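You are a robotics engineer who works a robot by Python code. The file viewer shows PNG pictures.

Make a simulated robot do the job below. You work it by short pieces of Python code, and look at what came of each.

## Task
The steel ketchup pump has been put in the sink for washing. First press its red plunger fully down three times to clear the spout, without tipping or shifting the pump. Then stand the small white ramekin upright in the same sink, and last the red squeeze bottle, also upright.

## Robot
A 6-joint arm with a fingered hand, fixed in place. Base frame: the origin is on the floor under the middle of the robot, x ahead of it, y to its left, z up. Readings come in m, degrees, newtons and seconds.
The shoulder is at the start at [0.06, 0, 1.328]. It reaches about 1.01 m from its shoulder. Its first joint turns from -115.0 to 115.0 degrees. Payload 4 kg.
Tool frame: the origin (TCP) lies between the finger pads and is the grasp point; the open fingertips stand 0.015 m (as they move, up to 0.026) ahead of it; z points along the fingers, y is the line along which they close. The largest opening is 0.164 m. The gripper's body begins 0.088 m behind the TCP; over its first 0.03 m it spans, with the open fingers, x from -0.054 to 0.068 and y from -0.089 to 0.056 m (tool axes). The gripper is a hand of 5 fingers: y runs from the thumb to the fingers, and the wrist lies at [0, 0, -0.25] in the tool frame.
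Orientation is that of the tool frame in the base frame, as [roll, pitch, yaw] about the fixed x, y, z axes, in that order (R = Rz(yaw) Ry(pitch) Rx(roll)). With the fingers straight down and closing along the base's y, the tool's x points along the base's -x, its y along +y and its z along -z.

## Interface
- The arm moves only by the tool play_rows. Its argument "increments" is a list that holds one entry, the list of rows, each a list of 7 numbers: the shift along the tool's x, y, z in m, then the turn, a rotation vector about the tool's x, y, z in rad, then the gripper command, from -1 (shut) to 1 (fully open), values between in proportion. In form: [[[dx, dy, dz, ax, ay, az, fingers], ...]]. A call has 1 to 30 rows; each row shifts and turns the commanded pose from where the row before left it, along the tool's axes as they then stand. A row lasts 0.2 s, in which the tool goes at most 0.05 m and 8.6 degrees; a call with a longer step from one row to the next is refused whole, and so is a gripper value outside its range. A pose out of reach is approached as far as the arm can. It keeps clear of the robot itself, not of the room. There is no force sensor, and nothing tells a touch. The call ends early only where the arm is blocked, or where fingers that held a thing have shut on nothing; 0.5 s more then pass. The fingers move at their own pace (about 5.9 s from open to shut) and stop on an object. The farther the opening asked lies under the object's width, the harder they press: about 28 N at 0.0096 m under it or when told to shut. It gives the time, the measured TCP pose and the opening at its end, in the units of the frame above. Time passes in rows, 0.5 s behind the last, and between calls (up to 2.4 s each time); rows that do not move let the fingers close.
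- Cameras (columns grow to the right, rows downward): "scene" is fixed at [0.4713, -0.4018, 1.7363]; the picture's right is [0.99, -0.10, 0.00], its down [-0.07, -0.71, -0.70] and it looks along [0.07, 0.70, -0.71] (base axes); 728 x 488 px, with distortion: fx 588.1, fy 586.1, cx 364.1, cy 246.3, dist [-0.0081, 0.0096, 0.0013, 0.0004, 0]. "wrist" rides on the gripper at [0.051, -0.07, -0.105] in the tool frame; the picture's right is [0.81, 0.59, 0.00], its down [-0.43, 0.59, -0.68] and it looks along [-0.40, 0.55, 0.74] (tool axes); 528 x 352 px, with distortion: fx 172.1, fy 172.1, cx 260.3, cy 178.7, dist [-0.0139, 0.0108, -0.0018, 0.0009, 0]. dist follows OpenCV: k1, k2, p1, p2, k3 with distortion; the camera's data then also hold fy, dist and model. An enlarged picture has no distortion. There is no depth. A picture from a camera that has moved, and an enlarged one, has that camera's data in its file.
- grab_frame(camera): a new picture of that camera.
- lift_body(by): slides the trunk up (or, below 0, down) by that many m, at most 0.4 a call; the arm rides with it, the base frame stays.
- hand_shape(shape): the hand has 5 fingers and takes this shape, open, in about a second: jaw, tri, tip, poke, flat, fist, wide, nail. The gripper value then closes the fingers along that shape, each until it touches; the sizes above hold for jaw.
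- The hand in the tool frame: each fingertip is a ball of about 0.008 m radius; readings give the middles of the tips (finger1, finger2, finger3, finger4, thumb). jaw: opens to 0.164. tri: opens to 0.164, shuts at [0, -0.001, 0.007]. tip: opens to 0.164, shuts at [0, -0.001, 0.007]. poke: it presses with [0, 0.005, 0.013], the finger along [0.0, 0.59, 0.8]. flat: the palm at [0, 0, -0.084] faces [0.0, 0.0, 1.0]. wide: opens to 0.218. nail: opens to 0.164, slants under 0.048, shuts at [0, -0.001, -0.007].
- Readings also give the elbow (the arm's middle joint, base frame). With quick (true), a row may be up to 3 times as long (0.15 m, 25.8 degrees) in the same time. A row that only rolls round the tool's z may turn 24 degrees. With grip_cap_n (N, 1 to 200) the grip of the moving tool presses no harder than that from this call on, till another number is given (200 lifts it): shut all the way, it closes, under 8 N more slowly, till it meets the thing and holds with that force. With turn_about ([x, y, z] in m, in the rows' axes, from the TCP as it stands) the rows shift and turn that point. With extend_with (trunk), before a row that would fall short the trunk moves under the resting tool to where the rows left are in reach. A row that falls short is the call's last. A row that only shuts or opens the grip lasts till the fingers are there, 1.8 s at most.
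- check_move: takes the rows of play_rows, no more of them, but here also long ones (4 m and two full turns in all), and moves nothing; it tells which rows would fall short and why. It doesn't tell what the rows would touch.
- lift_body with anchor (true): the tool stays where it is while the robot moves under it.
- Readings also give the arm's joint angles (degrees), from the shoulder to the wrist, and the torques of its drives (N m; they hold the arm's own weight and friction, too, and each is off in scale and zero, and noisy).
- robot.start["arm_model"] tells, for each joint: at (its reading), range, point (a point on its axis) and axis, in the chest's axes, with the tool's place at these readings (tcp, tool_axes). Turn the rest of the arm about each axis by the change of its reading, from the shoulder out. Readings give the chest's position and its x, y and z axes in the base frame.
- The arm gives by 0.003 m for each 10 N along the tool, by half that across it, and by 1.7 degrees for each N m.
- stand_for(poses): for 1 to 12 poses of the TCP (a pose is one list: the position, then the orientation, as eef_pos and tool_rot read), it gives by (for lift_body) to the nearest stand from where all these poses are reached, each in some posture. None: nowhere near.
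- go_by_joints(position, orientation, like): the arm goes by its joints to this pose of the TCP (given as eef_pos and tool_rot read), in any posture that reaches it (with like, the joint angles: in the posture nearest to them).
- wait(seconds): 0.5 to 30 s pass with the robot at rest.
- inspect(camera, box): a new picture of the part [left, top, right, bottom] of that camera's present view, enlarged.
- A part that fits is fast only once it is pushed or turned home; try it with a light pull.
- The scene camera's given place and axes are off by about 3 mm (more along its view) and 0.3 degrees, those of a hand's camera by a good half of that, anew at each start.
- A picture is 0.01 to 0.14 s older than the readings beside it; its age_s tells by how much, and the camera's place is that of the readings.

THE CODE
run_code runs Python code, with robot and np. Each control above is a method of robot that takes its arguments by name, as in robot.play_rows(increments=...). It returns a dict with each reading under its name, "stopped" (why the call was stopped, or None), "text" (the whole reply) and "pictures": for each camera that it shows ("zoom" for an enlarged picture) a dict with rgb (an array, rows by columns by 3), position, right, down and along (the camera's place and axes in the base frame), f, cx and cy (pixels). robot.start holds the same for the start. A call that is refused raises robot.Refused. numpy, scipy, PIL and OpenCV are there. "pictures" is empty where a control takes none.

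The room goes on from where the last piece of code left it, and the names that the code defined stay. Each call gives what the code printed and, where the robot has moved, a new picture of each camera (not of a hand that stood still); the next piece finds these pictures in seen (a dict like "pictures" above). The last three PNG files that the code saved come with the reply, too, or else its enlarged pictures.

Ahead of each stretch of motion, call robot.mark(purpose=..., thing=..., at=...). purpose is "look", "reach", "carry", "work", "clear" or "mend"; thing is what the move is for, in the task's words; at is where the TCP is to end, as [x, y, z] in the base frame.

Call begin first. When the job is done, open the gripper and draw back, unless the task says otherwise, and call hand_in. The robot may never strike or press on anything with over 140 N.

Request:
begin()

```text
The code runs in /workdir/runs/start0.
t: 0.0
eef_pos: [0.2662, 0.4012, 1.1939]
tool_rot: [-179.9, 0.1, 179.9]
finger_gap: 0.1644
shape: jaw
fingertips: [[0.085, -0.0284, 0.0067], [0.0535, 0.0731, 0.0071], [-0.0527, 0.0729, 0.0077], [-0.0847, -0.0279, 0.007], [-0.0001, -0.0904, 0.007]]
joint angles: [-62.7, 11.3, 0.0, 117.3, 0.0, 51.4, -27.3]
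joint torques: [0.03, -10.76, 0.28, -7.29, -0.01, -0.02, 0.14]
elbow: [0.1072, 0.0945, 1.6673]
trunk travel left (down, up): [-0.856, 0.134]
chest position: [-0.0002, 0.0014, 1.328]
chest axes: [[1.0, -0.0002, -0.0003], [0.0002, 1.0, -0.0021], [0.0003, 0.0021, 1.0]]
at 0 s; pictures: scene, wrist
```

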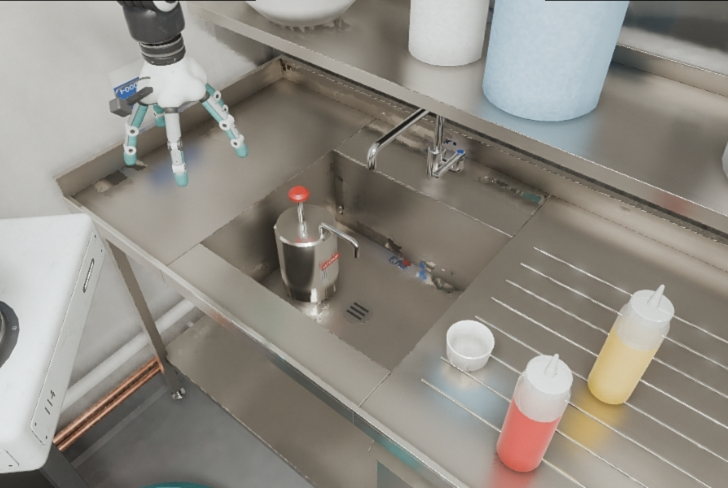

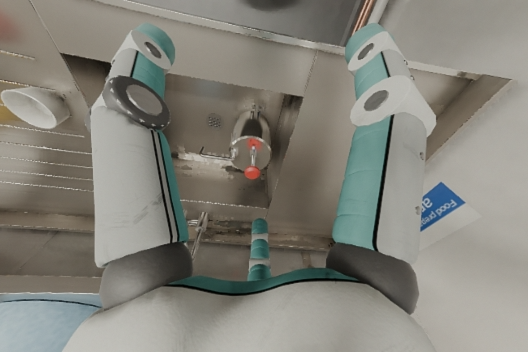

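```python
s=robot.start
print(s.keys())
for k,v in s.items():
    if k not in('pictures','text'): print(k,v)
for c,p in s['pictures'].items():
    print(c,{k:v for k,v in p.items() if k!='rgb'})
from PIL import Image
Z={}
def zoom(cam,box,name):
    r=robot.inspect(camera=cam,box=box)
    p=r['pictures']['zoom']; Z[name]=p
    Image.fromarray(p['rgb']).save(name+'.png')
    print(name,p['rgb'].shape,{k:v for k,v in p.items() if k!='rgb'})
    return p
zoom('scene',[240,170,400,330],'pump')
zoom('wrist',[180,80,320,200],'wpump')
zoom('scene',[420,280,700,488],'things')
```

```text
dict_keys(['stopped', 'text', 't', 'eef_pos', 'tool_rot', 'finger_gap', 'shape', 'fingertips', 'joint angles', 'joint torques', 'elbow', 'trunk travel left (down, up)', 'chest position', 'chest axes', 'pictures', 'arm_model'])
stopped None
t 0.0
eef_pos [0.2662, 0.4012, 1.1939]
tool_rot [-179.9, 0.1, 179.9]
finger_gap 0.1644
shape jaw
fingertips [[0.085, -0.0284, 0.0067], [0.0535, 0.0731, 0.0071], [-0.0527, 0.0729, 0.0077], [-0.0847, -0.0279, 0.007], [-0.0001, -0.0904, 0.007]]
joint angles [-62.7, 11.3, 0.0, 117.3, 0.0, 51.4, -27.3]
joint torques [0.03, -10.76, 0.28, -7.29, -0.01, -0.02, 0.14]
elbow [0.1072, 0.0945, 1.6673]
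trunk travel left (down, up) [-0.856, 0.134]
chest position [-0.0002, 0.0014, 1.328]
chest axes [[1.0, -0.0002, -0.0003], [0.0002, 1.0, -0.0021], [0.0003, 0.0021, 1.0]]
arm_model {'at': [-62.67, 11.28, 0.0, 117.26, 0.03, 51.41, -27.34], 'range': [[-112.0, 112.0], [-18.0, 155.0], [0.0, 0.0], [2.0, 147.0], [-164.0, 164.0], [-81.0, 81.0], [-172.0, 172.0]], 'point': [[0.0596, -0.0026, -0.0997], [0.0596, -0.0028, 0.0003], [0.069, 0.0153, 0.1042], [0.1087, 0.0917, 0.3389], [0.1663, 0.2032, 0.289], [0.265, 0.3946, 0.1182], [0.2651, 0.3948, 0.0482]], 'axis': [[0.0003, 0.0021, -1.0], [-0.8884, 0.4591, 0.0007], [0.0, 0.0, 0.0], [-0.8884, 0.4591, 0.0007], [0.3593, 0.6962, -0.6214], [-0.8882, 0.4594, 0.0012], [0.0004, 0.0033, -1.0]], 'slides': [False, False, False, False, False, False, False], 'tcp': [0.2651, 0.3954, -0.1318], 'tool_axes': [[-1.0, 0.0002, -0.0004], [0.0002, 1.0, 0.0033], [0.0004, 0.0033, -1.0]]}
scene {'position': array([ 0.4713, -0.4018,  1.7363]), 'right': array([ 0.9946, -0.1041,  0.    ]), 'down': array([-0.074 , -0.7067, -0.7037]), 'along': array([ 0.0733,  0.6999, -0.7105]), 'f': 588.1, 'cx': 364.1, 'cy': 246.3, 'fy': 586.1, 'dist': array([-0.0081,  0.0096,  0.0013,  0.0004,  0.    ]), 'model': 'radial', 'age_s': 0.023}
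wrist {'position': array([0.2144, 0.3314, 1.2981]), 'right': array([-0.809 ,  0.5878,  0.0017]), 'down': array([0.4342, 0.5957, 0.6758]), 'along': array([ 0.3962,  0.5474, -0.7372]), 'f': 172.1, 'cx': 260.3, 'cy': 178.7, 'fy': 172.1, 'dist': array([-0.0139,  0.0108, -0.0018,  0.0009,  0.    ]), 'model': 'radial', 'age_s': 0.051}
pump (485, 728, 3) {'position': array([ 0.4713, -0.4018,  1.7363]), 'right': array([ 0.9946, -0.1041,  0.    ]), 'down': array([-0.074 , -0.7067, -0.7037]), 'along': array([ 0.0733,  0.6999, -0.7105]), 'f': 1777.5, 'cx': 497.4, 'cy': 231.6, 'age_s': 0.023}
wpump (354, 528, 3) {'position': array([0.2144, 0.3314, 1.2981]), 'right': array([-0.809 ,  0.5878,  0.0017]), 'down': array([0.4342, 0.5957, 0.6758]), 'along': array([ 0.3962,  0.5474, -0.7372]), 'f': 506.7, 'cx': 294.7, 'cy': 290.8, 'age_s': 0.051}
things (485, 728, 3) {'position': array([ 0.4713, -0.4018,  1.7363]), 'right': array([ 0.9946, -0.1041,  0.    ]), 'down': array([-0.074 , -0.7067, -0.7037]), 'along': array([ 0.0733,  0.6999, -0.7105]), 'f': 1367.1, 'cx': -91.7, 'cy': -78.2, 'age_s': 0.023}
at 0 s; pictures: pump.png, wpump.png, things.png
```

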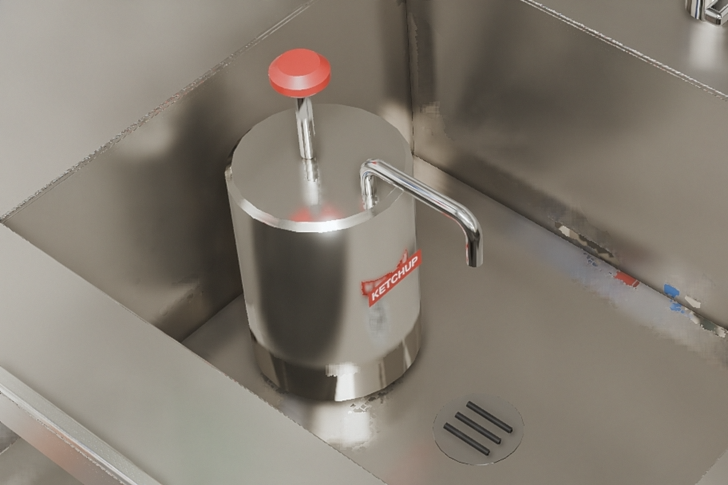

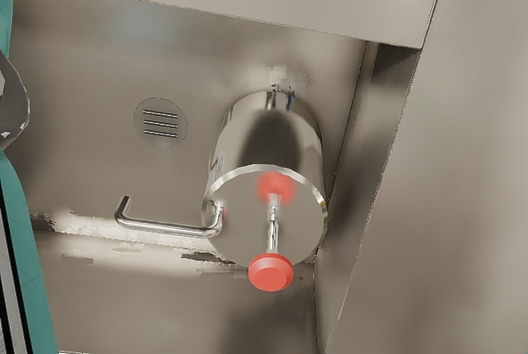

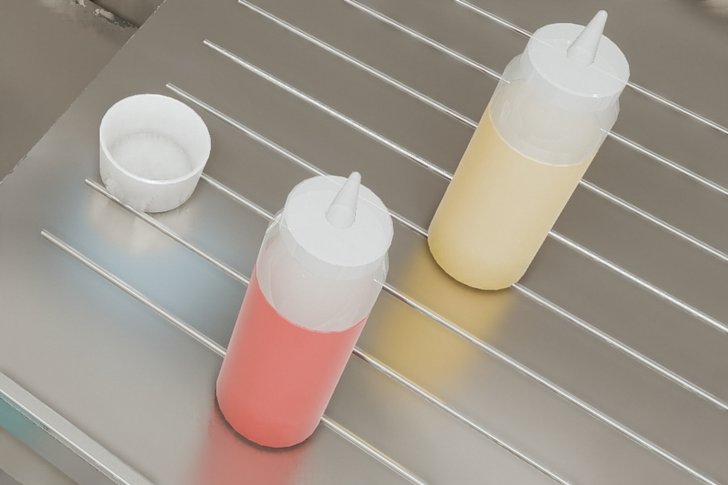

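```python
import cv2
from scipy.spatial.transform import Rotation as Rot
np.set_printoptions(precision=4,suppress=True)
def ray(p,u,v):
    fx=p['f']; fy=p.get('fy',fx)
    if 'dist' in p and p['dist'] is not None:
        K=np.array([[fx,0,p['cx']],[0,fy,p['cy']],[0,0,1.]])
        x,y=cv2.undistortPoints(np.array([[[u,v]]],float),K,np.array(p['dist'],float))[0,0]
    else:
        x,y=(u-p['cx'])/fx,(v-p['cy'])/fy
    d=x*np.array(p['right'])+y*np.array(p['down'])+np.array(p['along'])
    return np.array(p['position']),d/np.linalg.norm(d)
def proj(p,P):
    P=np.atleast_2d(P)-p['position']
    C=np.stack([P@p['right'],P@p['down'],P@p['along']],1)
    fx=p['f']; fy=p.get('fy',fx)
    K=np.array([[fx,0,p['cx']],[0,fy,p['cy']],[0,0,1.]])
    d=np.array(p['dist'],float) if 'dist' in p else np.zeros(5)
    return cv2.projectPoints(C,np.zeros(3),np.zeros(3),K,d)[0][:,0]
def tri(*rays):
    A=np.zeros((3,3));b=np.zeros(3)
    for o,d in rays:
        M=np.eye(3)-np.outer(d,d);A+=M;b+=M@o
    P=np.linalg.solve(A,b)
    return P,[round(float(np.linalg.norm(np.cross(P-o,d))),4) for o,d in rays]
def onz(p,u,v,z):
    o,d=ray(p,u,v);return o+d*(z-o[2])/d[2]
a,b=Z['pump'],Z['wpump']
print('knob top',tri(ray(a,298.5,62),ray(b,270.5,277)))
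print('stem base',tri(ray(a,308,157),ray(b,274,212)))
print('drain',tri(ray(a,478,429),ray(b,161,122)))
print('spout tip',tri(ray(a,475,265),ray(b,127,198)))
print('near-left corner',tri(ray(a,0,221),ray(b,422,49)))
S0=s['pictures']['scene'];W0=s['pictures']['wrist']
zoom('wrist',[0,30,150,160],'w2')
zoom('wrist',[150,140,350,290],'w3')
zoom('scene',[320,80,560,260],'tap')
```

```text
knob top (array([0.4307, 0.5885, 0.9156]), [0.0025, 0.0025])
stem base (array([0.4261, 0.5814, 0.8231]), [0.0088, 0.0088])
drain (array([0.5437, 0.4697, 0.6265]), [0.0052, 0.0052])
spout tip (array([0.5448, 0.4701, 0.8155]), [0.0031, 0.0031])
near-left corner (array([0.2134, 0.5028, 0.8622]), [0.0054, 0.0054])
w2 (354, 528, 3) {'position': array([0.2144, 0.3314, 1.2981]), 'right': array([-0.809 ,  0.5878,  0.0017]), 'down': array([0.4342, 0.5957, 0.6758]), 'along': array([ 0.3962,  0.5474, -0.7372]), 'f': 466.5, 'cx': 723.6, 'cy': 401.9, 'age_s': 0.051}
w3 (354, 528, 3) {'position': array([0.2144, 0.3314, 1.2981]), 'right': array([-0.809 ,  0.5878,  0.0017]), 'down': array([0.4342, 0.5957, 0.6758]), 'along': array([ 0.3962,  0.5474, -0.7372]), 'f': 403.2, 'cx': 288.7, 'cy': 90.7, 'age_s': 0.051}
tap (485, 728, 3) {'position': array([ 0.4713, -0.4018,  1.7363]), 'right': array([ 0.9946, -0.1041,  0.    ]), 'down': array([-0.074 , -0.7067, -0.7037]), 'along': array([ 0.0733,  0.6999, -0.7105]), 'f': 1576.5, 'cx': 160.1, 'cy': 448.3, 'age_s': 0.023}
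at 0 s; pictures: w2.png, w3.png, tap.png
```

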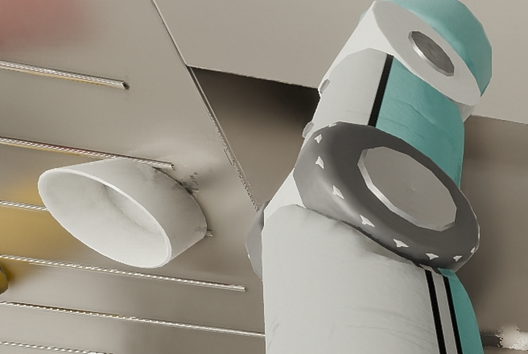

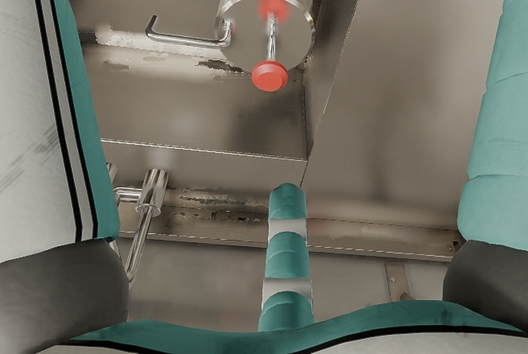

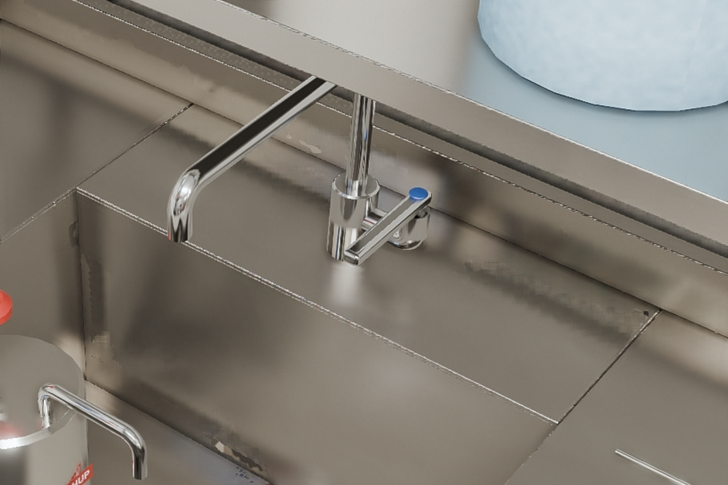

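```python
zoom('scene',[260,175,380,255],'k1')
zoom('wrist',[205,125,293,185],'k2')
zoom('wrist',[190,70,310,150],'k3')
```

```text
k1 (485, 728, 3) {'position': array([ 0.4713, -0.4018,  1.7363]), 'right': array([ 0.9946, -0.1041,  0.    ]), 'down': array([-0.074 , -0.7067, -0.7037]), 'along': array([ 0.0733,  0.6999, -0.7105]), 'f': 3553.1, 'cx': 630.7, 'cy': 432.5, 'age_s': 0.023}
k2 (354, 528, 3) {'position': array([0.2144, 0.3314, 1.2981]), 'right': array([-0.809 ,  0.5878,  0.0017]), 'down': array([0.4342, 0.5957, 0.6758]), 'along': array([ 0.3962,  0.5474, -0.7372]), 'f': 1014.6, 'cx': 330.9, 'cy': 316.6, 'age_s': 0.051}
k3 (354, 528, 3) {'position': array([0.2144, 0.3314, 1.2981]), 'right': array([-0.809 ,  0.5878,  0.0017]), 'down': array([0.4342, 0.5957, 0.6758]), 'along': array([ 0.3962,  0.5474, -0.7372]), 'f': 755.4, 'cx': 309.6, 'cy': 478.6, 'age_s': 0.051}
at 0 s; pictures: k1.png, k2.png, k3.png
```

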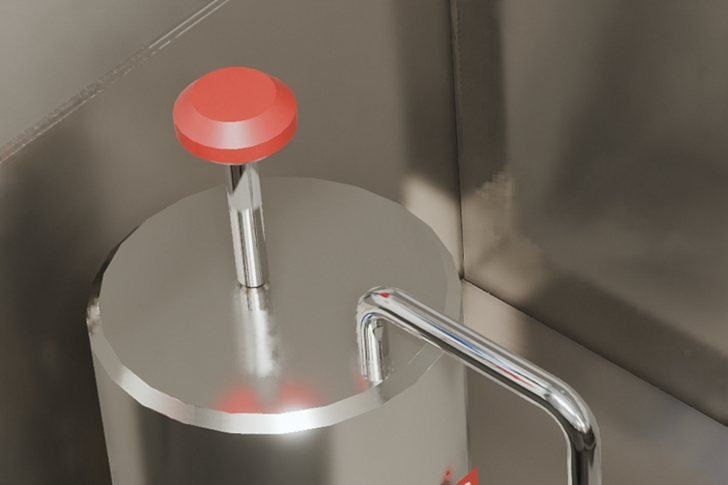

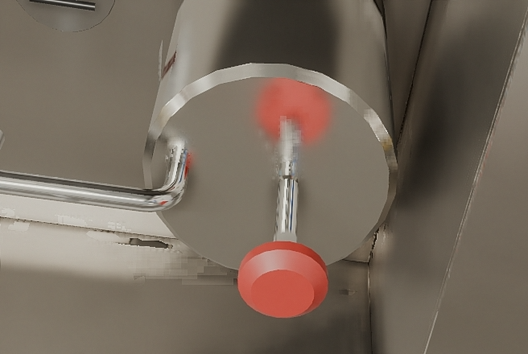

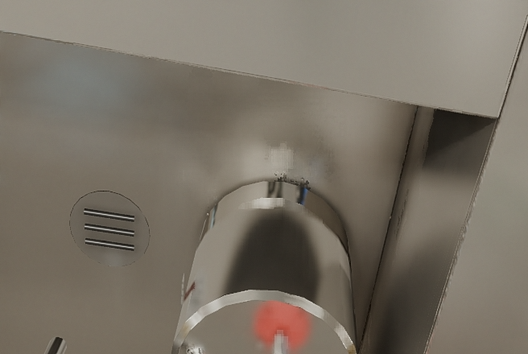

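```python
zoom('scene',[320,280,500,400],'k4')
zoom('scene',[160,130,370,280],'k5')
zoom('wrist',[0,170,260,352],'k6')
```

```text
k4 (485, 728, 3) {'position': array([ 0.4713, -0.4018,  1.7363]), 'right': array([ 0.9946, -0.1041,  0.    ]), 'down': array([-0.074 , -0.7067, -0.7037]), 'along': array([ 0.0733,  0.6999, -0.7105]), 'f': 2371.1, 'cx': 178.9, 'cy': -136.2, 'age_s': 0.023}
k5 (485, 728, 3) {'position': array([ 0.4713, -0.4018,  1.7363]), 'right': array([ 0.9946, -0.1041,  0.    ]), 'down': array([-0.074 , -0.7067, -0.7037]), 'along': array([ 0.0733,  0.6999, -0.7105]), 'f': 1891.8, 'cx': 683.4, 'cy': 376.4, 'age_s': 0.023}
k6 (354, 528, 3) {'position': array([0.2144, 0.3314, 1.2981]), 'right': array([-0.809 ,  0.5878,  0.0017]), 'down': array([0.4342, 0.5957, 0.6758]), 'along': array([ 0.3962,  0.5474, -0.7372]), 'f': 332.2, 'cx': 510.9, 'cy': 16.7, 'age_s': 0.051}
at 0 s; pictures: k4.png, k5.png, k6.png
```

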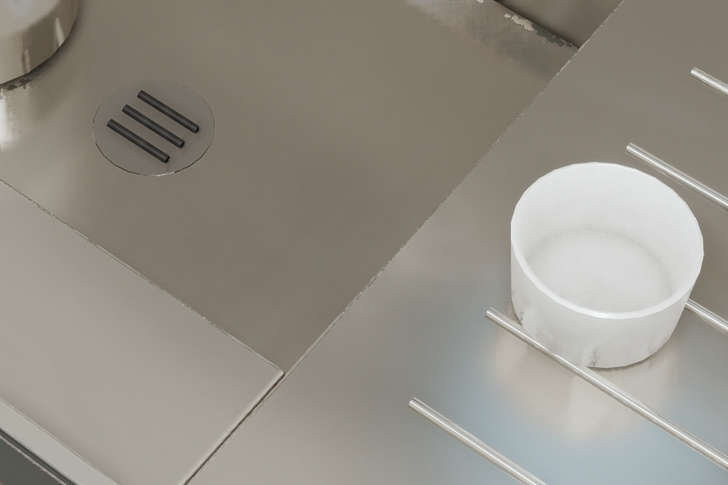

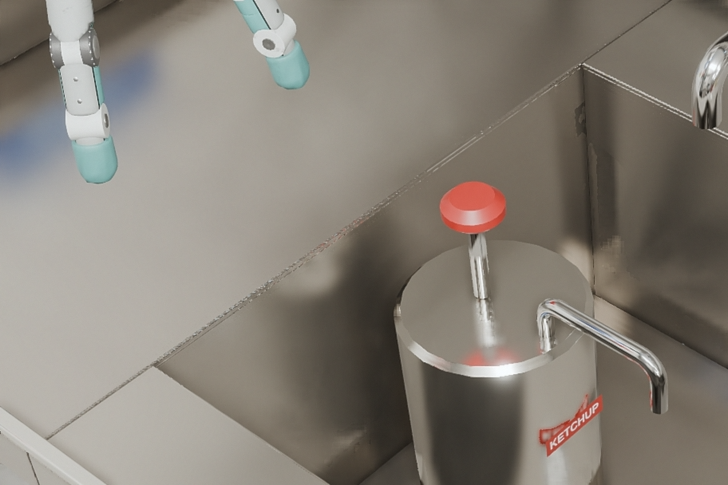

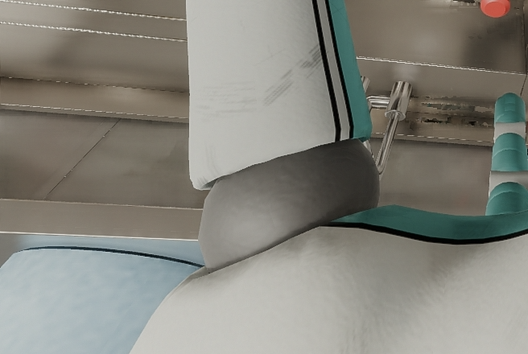

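```python
from scipy.optimize import least_squares
corr={
'knob':[('k1',234,94),('k2',282,294)],
'drain':[('k4',153.5,127),('k3',109.5,229.5)],
'NL':[('k5',154,365),('k3',498,118)],
'NR':[('k4',285,373),('w2',186,65)],
'FL':[('k5',582,64),('w3',308,160)],
'rib1':[('k4',412,402),('w2',129,85)],
'rib2':[('k4',488,312),('w2',175,165)],
'rib4':[('k4',629,147),('w2',246,289)],
'FLbot':[('k1',463,279),('k2',370,263)],
'spout':[('k5',659,411),('k3',58,339)],
}
for k,v in corr.items(): print(k,tri(*[ray(Z[n],u,w) for n,u,w in v]))
def adj(p,d):
    q=dict(p);R=Rot.from_rotvec(d[3:]).as_matrix()
    q['position']=p['position']+d[:3]
    for k in('right','down','along'):q[k]=R@p[k]
    return q
names=list(corr)
P0=np.array([tri(*[ray(Z[n],u,w) for n,u,w in corr[k]])[0] for k in names])
def res(x):
    ds,dw=x[:6],x[6:12];P=x[12:].reshape(-1,3);r=[]
    for i,k in enumerate(names):
        for (n,u,w),d,sg in zip(corr[k],(ds,dw),(0.0006,0.002)):
            r+=list((proj(adj(Z[n],d),P[i])[0]-[u,w])/Z[n]['f']/sg)
    r+=list(ds[:3]/0.003)+list(ds[3:]/0.005)+list(dw[:3]/0.002)+list(dw[3:]/0.004)
    g=lambda k:P[names.index(k)]
    r+=[(g('NL')[2]-g('NR')[2])/0.0005,(g('NL')[2]-g('FL')[2])/0.0005,(g('rib1')[2]-g('NR')[2]-0.002)/0.001,(g('rib1')[2]-g('rib2')[2])/0.0005,(g('rib1')[2]-g('rib4')[2])/0.0005,(g('drain')[2]-g('FLbot')[2]-0.002)/0.002]
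    r+=list((g('FL')-g('FLbot'))[:2]/0.001)+[np.dot(g('NR')-g('NL'),g('FL')-g('NL'))/0.0003]
    return np.array(r)
o=least_squares(res,np.r_[np.zeros(12),P0.ravel()],x_scale=0.001)
print(o.cost,o.x[:12]);print(np.round(o.fun,1))
DS,DW=o.x[:6],o.x[6:12]
PT=dict(zip(names,o.x[12:].reshape(-1,3)))
for k in PT:print(k,PT[k])
zoom('scene',[100,60,280,200],'hand')
```

```text
knob (array([0.4316, 0.5896, 0.9159]), [0.0012, 0.0012])
drain (array([0.5448, 0.4703, 0.627 ]), [0.0041, 0.0041])
NL (array([0.2139, 0.5018, 0.8633]), [0.0052, 0.0052])
NR (array([0.5699, 0.139 , 0.8738]), [0.0042, 0.0042])
FL (array([0.5187, 0.8088, 0.861 ]), [0.0002, 0.0002])
rib1 (array([0.6201, 0.1185, 0.8746]), [0.0048, 0.0048])
rib2 (array([0.6605, 0.1585, 0.8752]), [0.0047, 0.0047])
rib4 (array([0.7429, 0.2399, 0.8757]), [0.0035, 0.0035])
FLbot (array([0.5191, 0.8106, 0.6129]), [0.0018, 0.0018])
spout (array([0.544 , 0.4684, 0.8177]), [0.0036, 0.0036])
5.353694583109949 [-0.0027 -0.0007  0.0003  0.0021  0.0074  0.002   0.0012  0.0003 -0.0001
 -0.0027 -0.0016  0.0025]
[ 0.2 -0.4  0.  -0.6  0.2 -0.   0.3 -0.2 -0.3  0.  -0.1  0.1  0.5 -0.2
  0.5 -0.6 -0.2  0.2 -0.2  0.2 -0.6 -0.3 -0.8  0.6 -0.3  0.5 -0.1  0.6
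  0.3  0.2  0.6 -0.4  0.2 -0.3 -0.2 -0.4 -0.2  0.3 -0.1  0.5 -0.9 -0.2
  0.1  0.4  1.5  0.4  0.6  0.2 -0.1 -0.7 -0.4  0.6 -0.  -0.  -0.5 -0.1
 -0.4  0.2  0.2  0.  -0.1]
knob [0.4222 0.5769 0.9315]
drain [0.5344 0.4639 0.6434]
NL [0.2109 0.4922 0.8799]
NR [0.5628 0.1402 0.8799]
FL [0.506  0.7873 0.8799]
rib1 [0.6125 0.12   0.8814]
rib2 [0.6523 0.1596 0.8814]
rib4 [0.7334 0.2402 0.8816]
FLbot [0.5058 0.7873 0.6409]
spout [0.534  0.4627 0.8305]
hand (485, 728, 3) {'position': array([ 0.4713, -0.4018,  1.7363]), 'right': array([ 0.9946, -0.1041,  0.    ]), 'down': array([-0.074 , -0.7067, -0.7037]), 'along': array([ 0.0733,  0.6999, -0.7105]), 'f': 2021.9, 'cx': 963.9, 'cy': 645.0, 'age_s': 0.023}
at 0 s; pictures: hand.png
```

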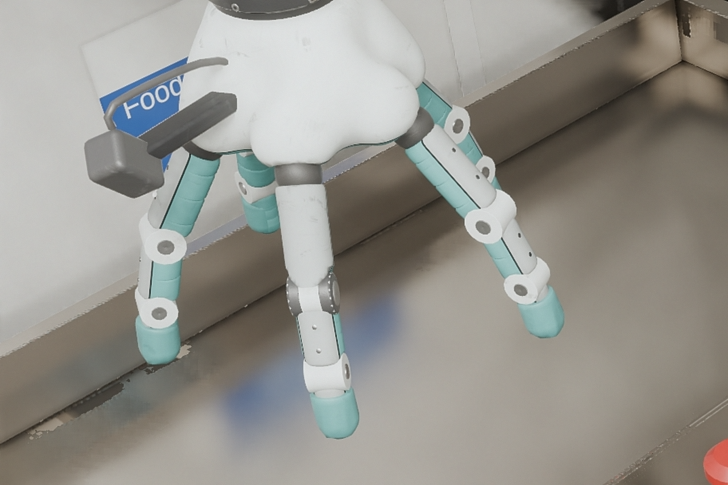

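```python
def Rof(r): return Rot.from_euler('xyz',r['tool_rot'],degrees=True).as_matrix()
tips=np.array(s['eef_pos'])+np.array(s['fingertips'])@Rof(s).T
print(proj(Z['hand'],tips));print(proj(adj(Z['hand'],DS),tips))
A=lambda n:adj(Z[n],DS); B=lambda n:adj(Z[n],DW)
U=np.array([1,-1,0])/2**.5; V=np.array([1,1,0])/2**.5
uv=lambda P:np.array([P@U,P@V,P[2]])
xyz=lambda u,v,z:u*U+v*V+np.array([0,0,z])
for k in PT:print(k,uv(PT[k]))
Sa=adj(S0,DS);Wa=adj(W0,DW)
# tap
tb=onz(A('tap'),349,250,0.88);print('tap base',tb,uv(tb))
for z in(1.0,1.05,1.1,1.15):print('tap tip',z,uv(onz(A('tap'),180,236,z)),'bend',uv(onz(A('tap'),188,178,z+.05)))
print('tap tip tri',uv(tri(ray(A('tap'),180,236),ray(B('w3'),128,283))[0]))
# shelf edge
for z in(1.2,1.25,1.3,1.35):print('shelf',z,uv(onz(A('tap'),218,0,z)),uv(onz(A('tap'),728,202,z)),'low',uv(onz(A('tap'),135,0,z-.03)), uv(onz(B('k6'),100,232,z)), uv(onz(B('k6'),100,205,z-.03)))
# vertical line at knob
def zon(p,u,v,xy):
    o,d=ray(p,u,v);t=np.dot(np.array(xy[:2])-o[:2],d[:2])/np.dot(d[:2],d[:2]);P=o+t*d;return P
print('stem base',zon(A('k1'),253,277,PT['knob']),zon(B('k2'),289,183,PT['knob']))
print('knob mid',zon(A('k1'),235,110,PT['knob']),zon(A('k1'),236.5,124,PT['knob']))
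print('knob dia',np.linalg.norm(onz(A('k1'),173,112,.925)-onz(A('k1'),297,106,.925)))
zoom('scene',[435,305,535,385],'ram')
zoom('scene',[460,340,620,480],'bot')
```

```text
[[144.599  335.3053]
 [248.9065 207.2426]
 [469.7547 195.829 ]
 [525.1445 311.7309]
 [320.2285 409.2416]]
[[166.2088 341.3176]
 [268.9363 213.2923]
 [488.5379 200.7349]
 [544.5284 315.9448]
 [341.2957 414.089 ]]
knob [-0.1094  0.7065  0.9315]
drain [0.0498 0.7059 0.6434]
NL [-0.1989  0.4971  0.8799]
NR [0.2988 0.4971 0.8799]
FL [-0.1989  0.9146  0.8799]
rib1 [0.3483 0.5179 0.8814]
rib2 [0.3484 0.5741 0.8814]
rib4 [0.3487 0.6884 0.8816]
FLbot [-0.199   0.9144  0.6409]
spout [0.0505 0.7048 0.8305]
tap base [0.738  0.6693 0.88  ] [0.0486 0.9952 0.88  ]
tap tip 1.0 [0.0181 0.7965 1.    ] bend [0.0197 0.8038 1.05  ]
tap tip 1.05 [0.0587 0.7456 1.05  ] bend [0.0632 0.7487 1.1   ]
tap tip 1.1 [0.0993 0.6947 1.1   ] bend [0.1066 0.6936 1.15  ]
tap tip 1.15 [0.1398 0.6438 1.15  ] bend [0.15   0.6384 1.2   ]
tap tip tri [0.0317 0.769  1.0958]
shelf 1.2 [0.0401 0.8092 1.2   ] [0.4031 0.8105 1.2   ] low [-0.038   0.8154  1.17  ] [0.2578 0.8241 1.2   ] [0.2966 0.8481 1.17  ]
shelf 1.25 [0.0938 0.7381 1.25  ] [0.4229 0.7393 1.25  ] low [0.0197 0.7476 1.22  ] [0.0843 0.601  1.25  ] [0.1486 0.668  1.22  ]
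shelf 1.3 [0.1474 0.6671 1.3   ] [0.4428 0.6682 1.3   ] low [0.0774 0.6798 1.27  ] [-0.0892  0.3779  1.3   ] [0.0006 0.4878 1.27  ]
shelf 1.35 [0.2011 0.5961 1.35  ] [0.4626 0.597  1.35  ] low [0.1351 0.6119 1.32  ] [-0.2627  0.1548  1.35  ] [-0.1474  0.3076  1.32  ]
stem base [0.4215 0.5769 0.8434] [0.4219 0.5772 0.8402]
knob mid [0.4218 0.5769 0.9239] [0.4218 0.5769 0.9174]
knob dia 0.04384511428577832
ram (485, 728, 3) {'position': array([ 0.4713, -0.4018,  1.7363]), 'right': array([ 0.9946, -0.1041,  0.    ]), 'down': array([-0.074 , -0.7067, -0.7037]), 'along': array([ 0.0733,  0.6999, -0.7105]), 'f': 3556.7, 'cx': -367.3, 'cy': -355.7, 'age_s': 0.023}
bot (485, 728, 3) {'position': array([ 0.4713, -0.4018,  1.7363]), 'right': array([ 0.9946, -0.1041,  0.    ]), 'down': array([-0.074 , -0.7067, -0.7037]), 'along': array([ 0.0733,  0.6999, -0.7105]), 'f': 2031.2, 'cx': -243.6, 'cy': -324.3, 'age_s': 0.023}
at 0 s; pictures: ram.png, bot.png
```

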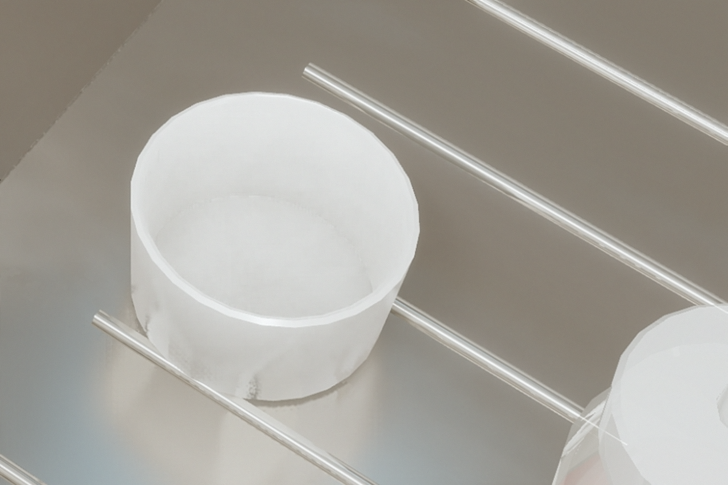

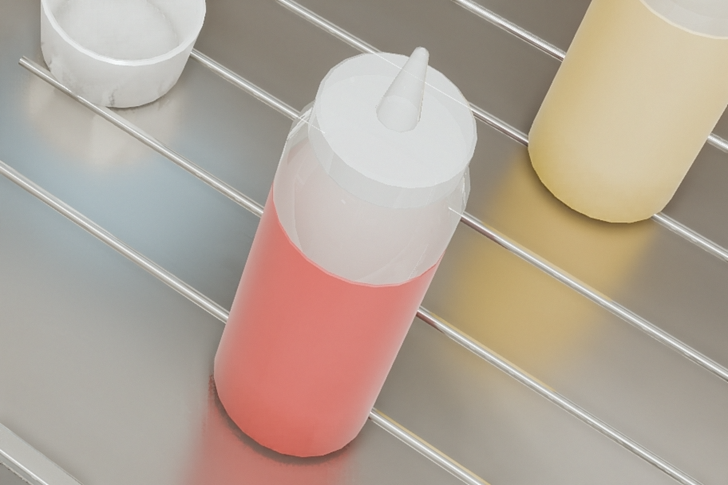

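```python
tipobs={0:(158.5,344),1:(263,214.5),3:(543.5,318.5),4:(337,417)}
def res2(x):
    r=list(res(x))
    for i,uvp in tipobs.items():
        r+=list((proj(adj(Z['hand'],x[:6]),tips[i])[0]-uvp)/2.5)
    return np.array(r)
o=least_squares(res2,o.x,x_scale=0.001)
print(o.cost,o.x[:12]);print(np.round(o.fun[-8:],1))
DS,DW=o.x[:6],o.x[6:12]
PT=dict(zip(names,o.x[12:].reshape(-1,3)))
for k in PT:print(k,PT[k],uv(PT[k]))
Sa=adj(S0,DS);Wa=adj(W0,DW)
def circ(P):
    P=np.array(P)[:,:2];M=np.c_[2*P,np.ones(len(P))];c=np.linalg.lstsq(M,(P**2).sum(1),rcond=None)[0]
    r=np.sqrt(c[2]+c[0]**2+c[1]**2);return c[:2],round(r,4),round(np.std(np.linalg.norm(P-c[:2],axis=1)),4)
ZC=PT['NL'][2]
rim=[(131,195),(150,140),(200,103),(260,92),(330,106),(390,152),(419,220),(400,278),(350,313),(285,326),(215,309),(155,262)]
base=[(135,310),(150,345),(250,399),(290,401),(330,388),(365,360)]
print('ram base',circ([onz(A('ram'),*q,ZC) for q in base]))
for h in(.04,.045,.05,.055):print(h,circ([onz(A('ram'),*q,ZC+h) for q in rim]),circ([onz(B('w2'),*q,ZC+h) for q in[(38,183),(55,167),(100,178),(145,208),(170,245),(155,267),(110,259),(60,225)]]))
bb=[(215,385),(228,418),(260,445),(305,457),(345,447),(362,428)]
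print('bot base',circ([onz(A('bot'),*q,ZC+.002) for q in bb]))
cap=[(316,105),(330,68),(375,52),(440,72),(470,105),(476,140),(455,176),(410,188),(360,172),(328,142)]
for h in(.18,.19,.2,.21):print(h,circ([onz(A('bot'),*q,ZC+h) for q in cap]))
for h in(.22,.23,.24,.25):print('tip',h,onz(A('bot'),421,51,ZC+h))
print('yellow base',circ([onz(A('bot'),*q,ZC+.002) for q in[(529,150),(540,182),(570,208),(615,222),(650,216),(670,200)]]))
for z in(1.19,1.2,1.21):print('shelf',z,uv(onz(A('tap'),218,0,z)),uv(onz(B('k6'),100,232,z)))
for n,q in dict(bowl=[(275,22),(300,28),(330,24),(345,15)],tub=[(410,50),(425,62),(450,66),(480,55)],bucket=[(484,90),(505,112),(550,121),(595,108)]).items():
    c=circ([onz(Sa,*t,1.2) for t in q]);print(n,c,uv(np.r_[c[0],1.2]))
zoom('scene',[170,0,430,120],'shelf')
```

```text
7.608437885695224 [-0.0024  0.0011 -0.0003  0.0023  0.0071  0.0005  0.0026  0.0008 -0.0001
 -0.0021 -0.003   0.0014]
[ 1.1 -0.1  0.5  0.3 -1.2 -0.2 -0.1 -0.2]
knob [0.4242 0.5773 0.9323] [-0.1082  0.7082  0.9323]
drain [0.5362 0.4642 0.6451] [0.0509 0.7073 0.6451]
NL [0.2132 0.4926 0.8811] [-0.1976  0.4991  0.8811]
NR [0.564  0.1409 0.8811] [0.2991 0.4984 0.8811]
FL [0.5083 0.7871 0.8811] [-0.1971  0.916   0.8811]
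rib1 [0.6135 0.1206 0.8827] [0.3485 0.5191 0.8827]
rib2 [0.6534 0.1601 0.8827] [0.3488 0.5752 0.8827]
rib4 [0.7344 0.2405 0.8829] [0.3493 0.6894 0.8829]
FLbot [0.5082 0.787  0.6427] [-0.1972  0.9158  0.6427]
spout [0.5358 0.4629 0.8317] [0.0515 0.7061 0.8317]
ram base (array([0.7008, 0.164 ]), np.float64(0.0357), np.float64(0.0003))
0.04 (array([0.7017, 0.1661]), np.float64(0.0397), np.float64(0.0002)) (array([0.7094, 0.158 ]), np.float64(0.0409), np.float64(0.0006))
0.045 (array([0.7003, 0.1626]), np.float64(0.0394), np.float64(0.0002)) (array([0.7029, 0.1604]), np.float64(0.0403), np.float64(0.0006))
0.05 (array([0.6989, 0.1591]), np.float64(0.0392), np.float64(0.0002)) (array([0.6963, 0.1627]), np.float64(0.0398), np.float64(0.0006))
0.055 (array([0.6974, 0.1556]), np.float64(0.0389), np.float64(0.0002)) (array([0.6898, 0.165 ]), np.float64(0.0392), np.float64(0.0006))
bot base (array([ 0.7385, -0.0181]), np.float64(0.0339), np.float64(0.0003))
0.18 (array([0.7527, 0.0015]), np.float64(0.0302), np.float64(0.0002))
0.19 (array([ 0.7485, -0.0044]), np.float64(0.0298), np.float64(0.0002))
0.2 (array([ 0.7443, -0.0104]), np.float64(0.0293), np.float64(0.0002))
0.21 (array([ 0.7401, -0.0164]), np.float64(0.0289), np.float64(0.0002))
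tip 0.22 [0.7545 0.0045 1.1011]
tip 0.23 [ 0.75   -0.0019  1.1111]
tip 0.24 [ 0.7455 -0.0082  1.1211]
tip 0.25 [ 0.741  -0.0146  1.1311]
yellow base (array([0.917 , 0.0745]), np.float64(0.0336), np.float64(0.0004))
shelf 1.19 [0.0299 0.8254 1.19  ] [0.2972 0.8742 1.19  ]
shelf 1.2 [0.0407 0.8112 1.2   ] [0.2622 0.8293 1.2   ]
shelf 1.21 [0.0514 0.7969 1.21  ] [0.2271 0.7843 1.21  ]
bowl (array([0.4733, 0.8571]), np.float64(0.0846), np.float64(0.0003)) [-0.2714  0.9407  1.2   ]
tub (array([0.7324, 0.6502]), np.float64(0.0687), np.float64(0.0002)) [0.0581 0.9777 1.2   ]
bucket (array([0.8646, 0.4782]), np.float64(0.0979), np.float64(0.0014)) [0.2732 0.9495 1.2   ]
shelf (485, 728, 3) {'position': array([ 0.4713, -0.4018,  1.7363]), 'right': array([ 0.9946, -0.1041,  0.    ]), 'down': array([-0.074 , -0.7067, -0.7037]), 'along': array([ 0.0733,  0.6999, -0.7105]), 'f': 1642.1, 'cx': 543.7, 'cy': 692.1, 'age_s': 0.023}
at 0 s; pictures: shelf.png
```

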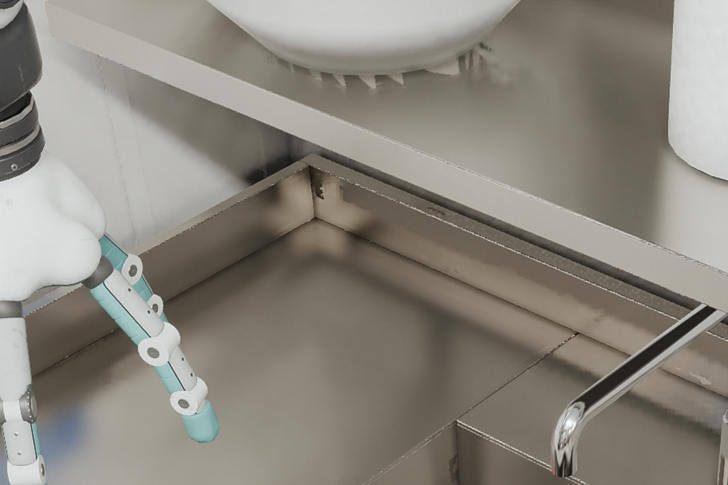

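```python
from scipy.spatial.transform import Slerp
from scipy.interpolate import CubicSpline
CP=np.array(s['eef_pos']);CR=Rof(s)
RD=np.diag([-1.,1,-1])
def Ryaw(a): return Rot.from_euler('z',a,degrees=True).as_matrix()@RD
def rows_from(poses,p0=None,R0=None):
    p=CP.copy() if p0 is None else p0;R=CR.copy() if R0 is None else R0;rows=[]
    for q,Q,g in poses:
        rows.append([float(x) for x in np.r_[R.T@(q-p),Rot.from_matrix(R.T@Q).as_rotvec(),g]]);p,R=np.array(q),Q
    return rows
def bez(ctrl,n,R0,R1,g0,g1,ease=True,rspan=(0,1),gspan=(0,1)):
    from math import comb
    ctrl=np.array(ctrl,float);m=len(ctrl)-1;t=np.linspace(0,1,400)
    C=sum(comb(m,i)*((1-t)**(m-i)*t**i)[:,None]*ctrl[i] for i in range(m+1))
    L=np.r_[0,np.cumsum(np.linalg.norm(np.diff(C,axis=0),axis=1))]
    sl=Slerp([0,1],Rot.from_matrix([R0,R1]));out=[]
    for k in range(1,n+1):
        x=k/n; e=0.35*x+0.65*(3*x*x-2*x**3) if ease else x
        q=np.array([np.interp(e*L[-1],L,C[:,j]) for j in range(3)])
        f=lambda sp:float(np.clip((e-sp[0])/(sp[1]-sp[0]),0,1))
        out.append((q,sl(f(rspan)).as_matrix(),g0+(g1-g0)*f(gspan)))
    return out
LOG=[]
def play(poses,show=True,**kw):
    global CP,CR,last
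    rows=rows_from(poses)
    r=robot.play_rows(increments=[rows],**kw);last=r
    CP,CR=np.array(poses[-1][0]),poses[-1][1]
    LOG.append((CP.copy(),r))
    if show:
        print('cmd',CP,'meas',r['eef_pos'],'d',np.array(r['eef_pos'])-CP,'rot',r['tool_rot'],'gap',r['finger_gap'],'stop',r['stopped']);print('  q',r['joint angles'],'tau',r['joint torques'])
    if r['stopped']:print(r['text'])
    return r
def stats(poses):
    R=np.array(rows_from(poses));print(len(R),'max step',np.linalg.norm(R[:,:3],axis=1).max(),np.degrees(np.linalg.norm(R[:,3:6],axis=1).max()))
K=PT['knob']
hov=K+[0,-0.003,0.015+0.03]
path=bez([CP,CP+[0.09,0.10,-0.07],hov+[0,0,0.09],hov],10,CR,RD,1,1)
stats(path)
print(robot.check_move(increments=[rows_from(path+[(hov-[0,0,0.11],RD,1)])])['text'])
print(robot.stand_for(poses=[[*hov,180,0,180],[*(hov-[0,0,.11]),180,0,180]])['text'])
print(robot.stand_for(poses=[[*hov,180,0,180],[*(hov-[0,0,.11]),180,0,180],[.70,.162,.9,180,0,180],[*xyz(.175,.72,.66),180,0,180],[.74,-.018,1.12,180,0,180]])['text'])
```

```text
10 max step 0.04385708854939375 0.022731113041727286
every row is in reach
fingertips at the last pose, as now bent (base frame): [[0.338, 0.545, 0.862], [0.37, 0.646, 0.862], [0.476, 0.646, 0.861], [0.508, 0.545, 0.861], [0.423, 0.483, 0.861]]
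by: -0.1
by: None
at 0 s; pictures: scene, wrist
```

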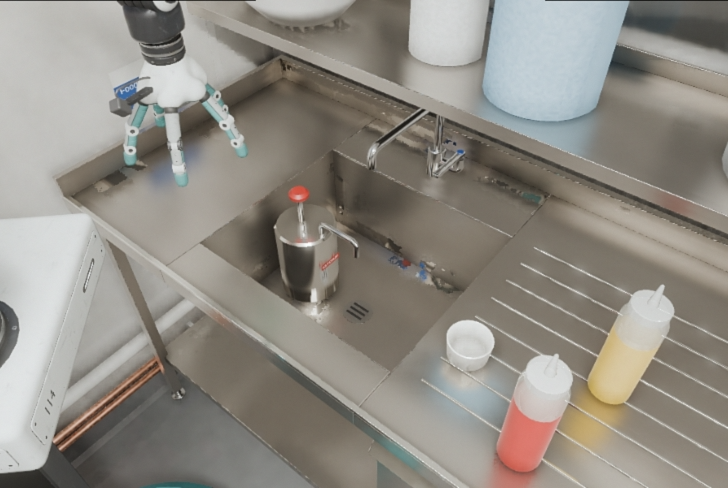

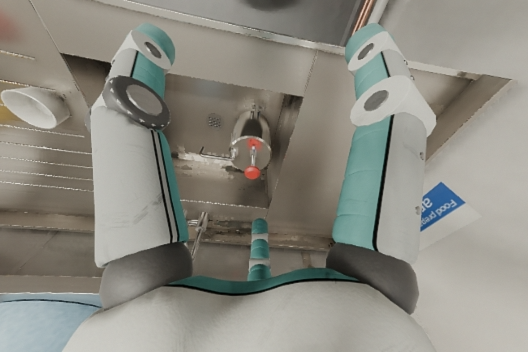

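```python
robot.mark(purpose='reach',thing='red plunger of the ketchup pump',at=[float(x) for x in hov])
r=robot.hand_shape(shape='poke');print(r['text'])
```

```text
t: 1.6
eef_pos: [0.2665, 0.4015, 1.1941]
tool_rot: [-179.9, 0.1, 179.9]
finger_gap: 0.0003
shape: poke
fingertips: [[0.0236, -0.007, -0.03], [0.0149, 0.0205, -0.0303], [-0.0141, 0.0198, -0.0286], [-0.0235, -0.0078, -0.0305], [-0.0002, 0.0044, 0.0048]]
joint angles: [-62.7, 11.3, 0.0, 117.1, 0.0, 51.5, -27.3]
joint torques: [0.06, -11.07, 0.36, -7.13, 0.06, -0.06, 0.16]
elbow: [0.1108, 0.097, 1.6675]
trunk travel left (down, up): [-0.856, 0.134]
chest position: [-0.0002, 0.0014, 1.328]
chest axes: [[1.0, 0.0, -0.0003], [0.0, 1.0, -0.0021], [0.0003, 0.0021, 1.0]]
at 2 s; pictures: scene, wrist
```

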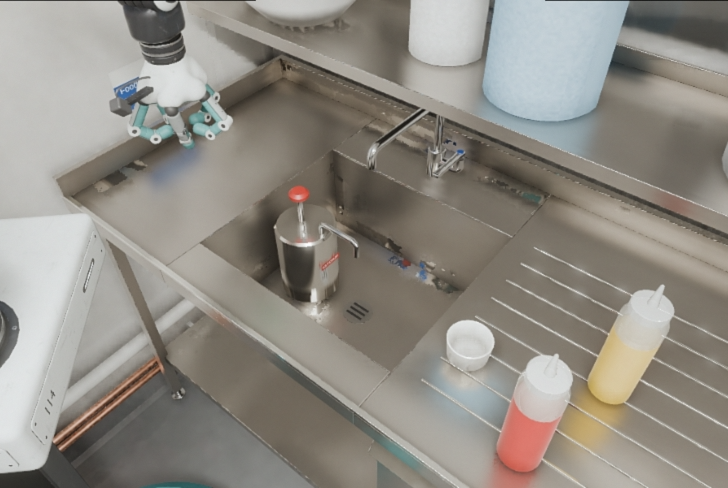

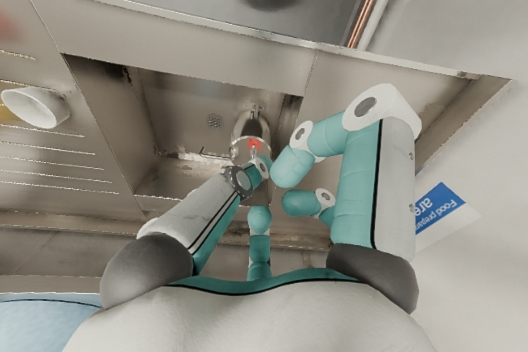

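```python
def onv(p,u,v,vv):
    o_,d=ray(p,u,v);return o_+d*(vv-o_@V)/(d@V)
for q in[(376,375),(372,320),(388,303),(470,350),(565,408)]:print(uv(onv(A('k1'),*q,0.707)))
hov=K+[0,-0.0045,0.013+0.022]
path=bez([CP,CP+[0.08,0.09,-0.08],hov+[0,0,0.08],hov],10,CR,RD,1,1)
stats(path)
robot.mark(purpose='reach',thing='red plunger of the ketchup pump',at=[float(x) for x in hov])
r=play(path);print(r['fingertips'])
zoom('scene',[240,150,360,230],'h1')
zoom('wrist',[190,110,330,210],'h2')
```

```text
[-0.0479  0.707   0.8313]
[-0.0476  0.707   0.8591]
[-0.0389  0.707   0.8725]
[-0.0003  0.707   0.8725]
[0.043  0.707  0.8707]
10 max step 0.04405450993907317 0.022731113041727286
cmd [0.4242 0.5728 0.9673] meas [0.4235, 0.576, 0.9684] d [-0.0007  0.0032  0.0011] rot [-179.9, 0.0, 179.9] gap 0.0003 stop None
  q [-57.6, 65.1, 0.0, 63.5, 0.0, 51.4, -32.4] tau [-0.21, -21.29, 0.54, -7.45, -0.01, -0.06, 0.19]
[[0.026, -0.0081, -0.0318], [0.0155, 0.0219, -0.0309], [-0.0162, 0.0219, -0.0308], [-0.0261, -0.0074, -0.0323], [-0.0001, -0.0004, 0.0071]]
h1 (485, 728, 3) {'position': array([ 0.4713, -0.4018,  1.7363]), 'right': array([ 0.9946, -0.1041,  0.    ]), 'down': array([-0.074 , -0.7067, -0.7037]), 'along': array([ 0.0733,  0.6999, -0.7105]), 'f': 3549.5, 'cx': 751.3, 'cy': 584.1, 'age_s': 0.042}
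h2 (354, 528, 3) {'position': array([0.3726, 0.5058, 1.0736]), 'right': array([-0.8103,  0.586 , -0.0004]), 'down': array([0.4315, 0.5972, 0.6761]), 'along': array([ 0.3964,  0.5477, -0.7367]), 'f': 607.8, 'cx': 265.2, 'cy': 242.8, 'age_s': 0.036}
at 5 s; pictures: scene, wrist, h1.png, h2.png
```

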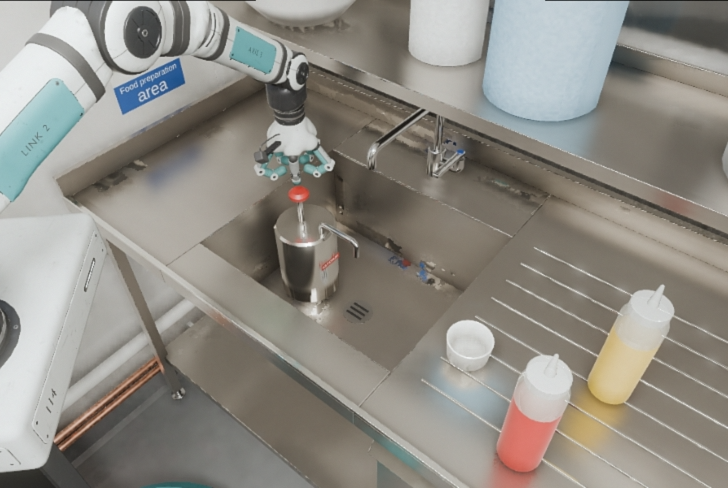

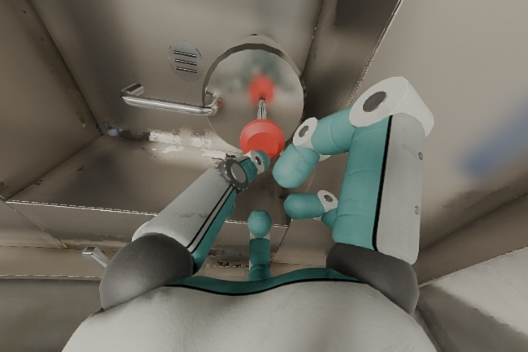

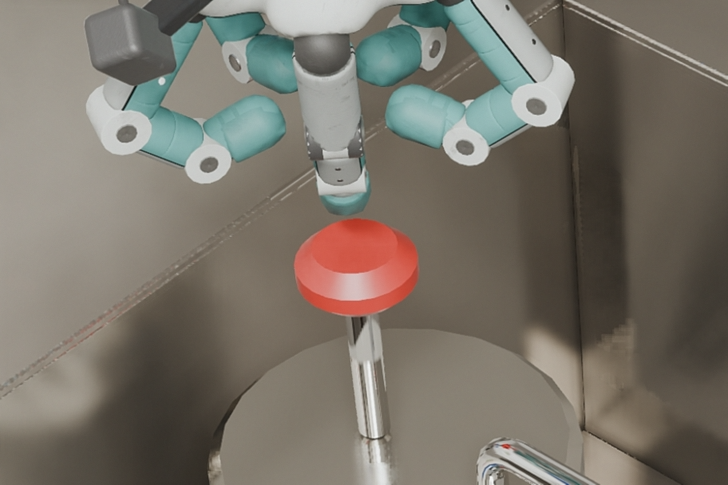

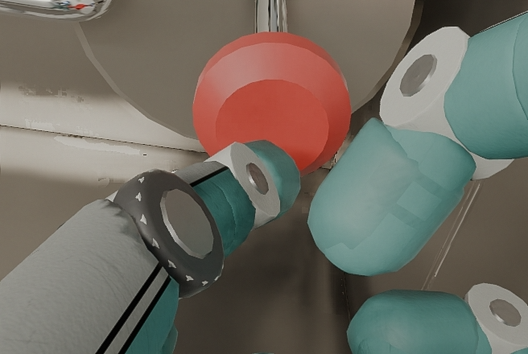

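```python
top=[(215,128),(222,102),(245,84),(273,79),(303,87),(324,108),(330,135),(318,162)]
for z in(.928,.93,.932,.934):
    print(z,circ([onz(Z['h2'],*q,z) for q in top]),circ([onz(B('h2'),*q,z) for q in top]),circ([onz(A('h1'),*q,z) for q in[(313,247),(325,227),(355,218),(385,226),(397,245),(385,264),(355,273),(325,265)]]))
print(np.array(last['eef_pos'])+Rof(last)@np.array(last['fingertips'][4]))
print(last['text'])
S1=seen['scene'];W1=seen['wrist']
```

```text
0.928 (array([0.425 , 0.5814]), np.float64(0.0163), np.float64(0.0003)) (array([0.4279, 0.582 ]), np.float64(0.0163), np.float64(0.0002)) (array([0.4239, 0.5827]), np.float64(0.015), np.float64(0.0004))
0.93 (array([0.4243, 0.5804]), np.float64(0.0161), np.float64(0.0002)) (array([0.4272, 0.581 ]), np.float64(0.0161), np.float64(0.0002)) (array([0.4241, 0.5802]), np.float64(0.015), np.float64(0.0004))
0.932 (array([0.4236, 0.5794]), np.float64(0.0159), np.float64(0.0002)) (array([0.4265, 0.5799]), np.float64(0.0159), np.float64(0.0002)) (array([0.4242, 0.5778]), np.float64(0.015), np.float64(0.0004))
0.934 (array([0.4229, 0.5783]), np.float64(0.0156), np.float64(0.0002)) (array([0.4257, 0.5789]), np.float64(0.0156), np.float64(0.0002)) (array([0.4243, 0.5754]), np.float64(0.0149), np.float64(0.0004))
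[0.4236 0.5756 0.9613]
t: 4.8
eef_pos: [0.4235, 0.576, 0.9684]
tool_rot: [-179.9, 0.0, 179.9]
finger_gap: 0.0003
shape: poke
fingertips: [[0.026, -0.0081, -0.0318], [0.0155, 0.0219, -0.0309], [-0.0162, 0.0219, -0.0308], [-0.0261, -0.0074, -0.0323], [-0.0001, -0.0004, 0.0071]]
joint angles: [-57.6, 65.1, 0.0, 63.5, 0.0, 51.4, -32.4]
joint torques: [-0.21, -21.29, 0.54, -7.45, -0.01, -0.06, 0.19]
elbow: [0.2379, 0.284, 1.4386]
joints allow a turn about the tool's z of: [200.0, -140.0]
trunk travel left (down, up): [-0.856, 0.134]
chest position: [0.0008, 0.0045, 1.3292]
chest axes: [[1.0, 0.0, -0.0011], [0.0, 1.0, -0.0031], [0.0011, 0.0031, 1.0]]
at 5 s; pictures: none, as the robot has not moved
```

```python
PX=CP[:2]+[0.0007,0.003]
ZT=0.931+0.015-0.001   # commanded z at first touch
robot.mark(purpose='work',thing='red plunger of the ketchup pump',at=[float(PX[0]),float(PX[1]),ZT-0.045])
pz=lambda z:(np.r_[PX,z],RD,1)
r=play([pz(z) for z in(ZT+0.011,ZT+0.003,ZT-0.004,ZT-0.012,ZT-0.020,ZT-0.027)]);print(r['fingertips'],r['chest position'])
zoom('scene',[240,165,360,245],'h1')
zoom('wrist',[190,90,330,190],'h2')
```

```text
cmd [0.4249 0.5758 0.918 ] meas [0.4241, 0.576, 0.9235] d [-0.0008  0.0002  0.0055] rot [-179.9, 0.1, 179.8] gap 0.0003 stop None
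  q [-57.7, 70.6, 0.0, 59.9, 0.0, 49.4, -32.3] tau [-0.95, -17.99, 0.13, -5.93, 0.3, -0.46, 0.08]
[[0.026, -0.0081, -0.0318], [0.0155, 0.0219, -0.0309], [-0.0162, 0.0219, -0.0308], [-0.0261, -0.0074, -0.0323], [-0.0004, 0.0008, 0.0056]] [0.002, 0.0036, 1.3279]
h1 (485, 728, 3) {'position': array([ 0.4713, -0.4018,  1.7363]), 'right': array([ 0.9946, -0.1041,  0.    ]), 'down': array([-0.074 , -0.7067, -0.7037]), 'along': array([ 0.0733,  0.6999, -0.7105]), 'f': 3549.5, 'cx': 751.0, 'cy': 493.1, 'age_s': 0.044}
h2 (354, 528, 3) {'position': array([0.3718, 0.5066, 1.0283]), 'right': array([-0.8087,  0.5882,  0.0002]), 'down': array([0.4328, 0.5949, 0.6772]), 'along': array([ 0.3983,  0.5478, -0.7357]), 'f': 608.3, 'cx': 265.4, 'cy': 313.8, 'age_s': 0.037}
at 7 s; pictures: scene, wrist, h1.png, h2.png
```

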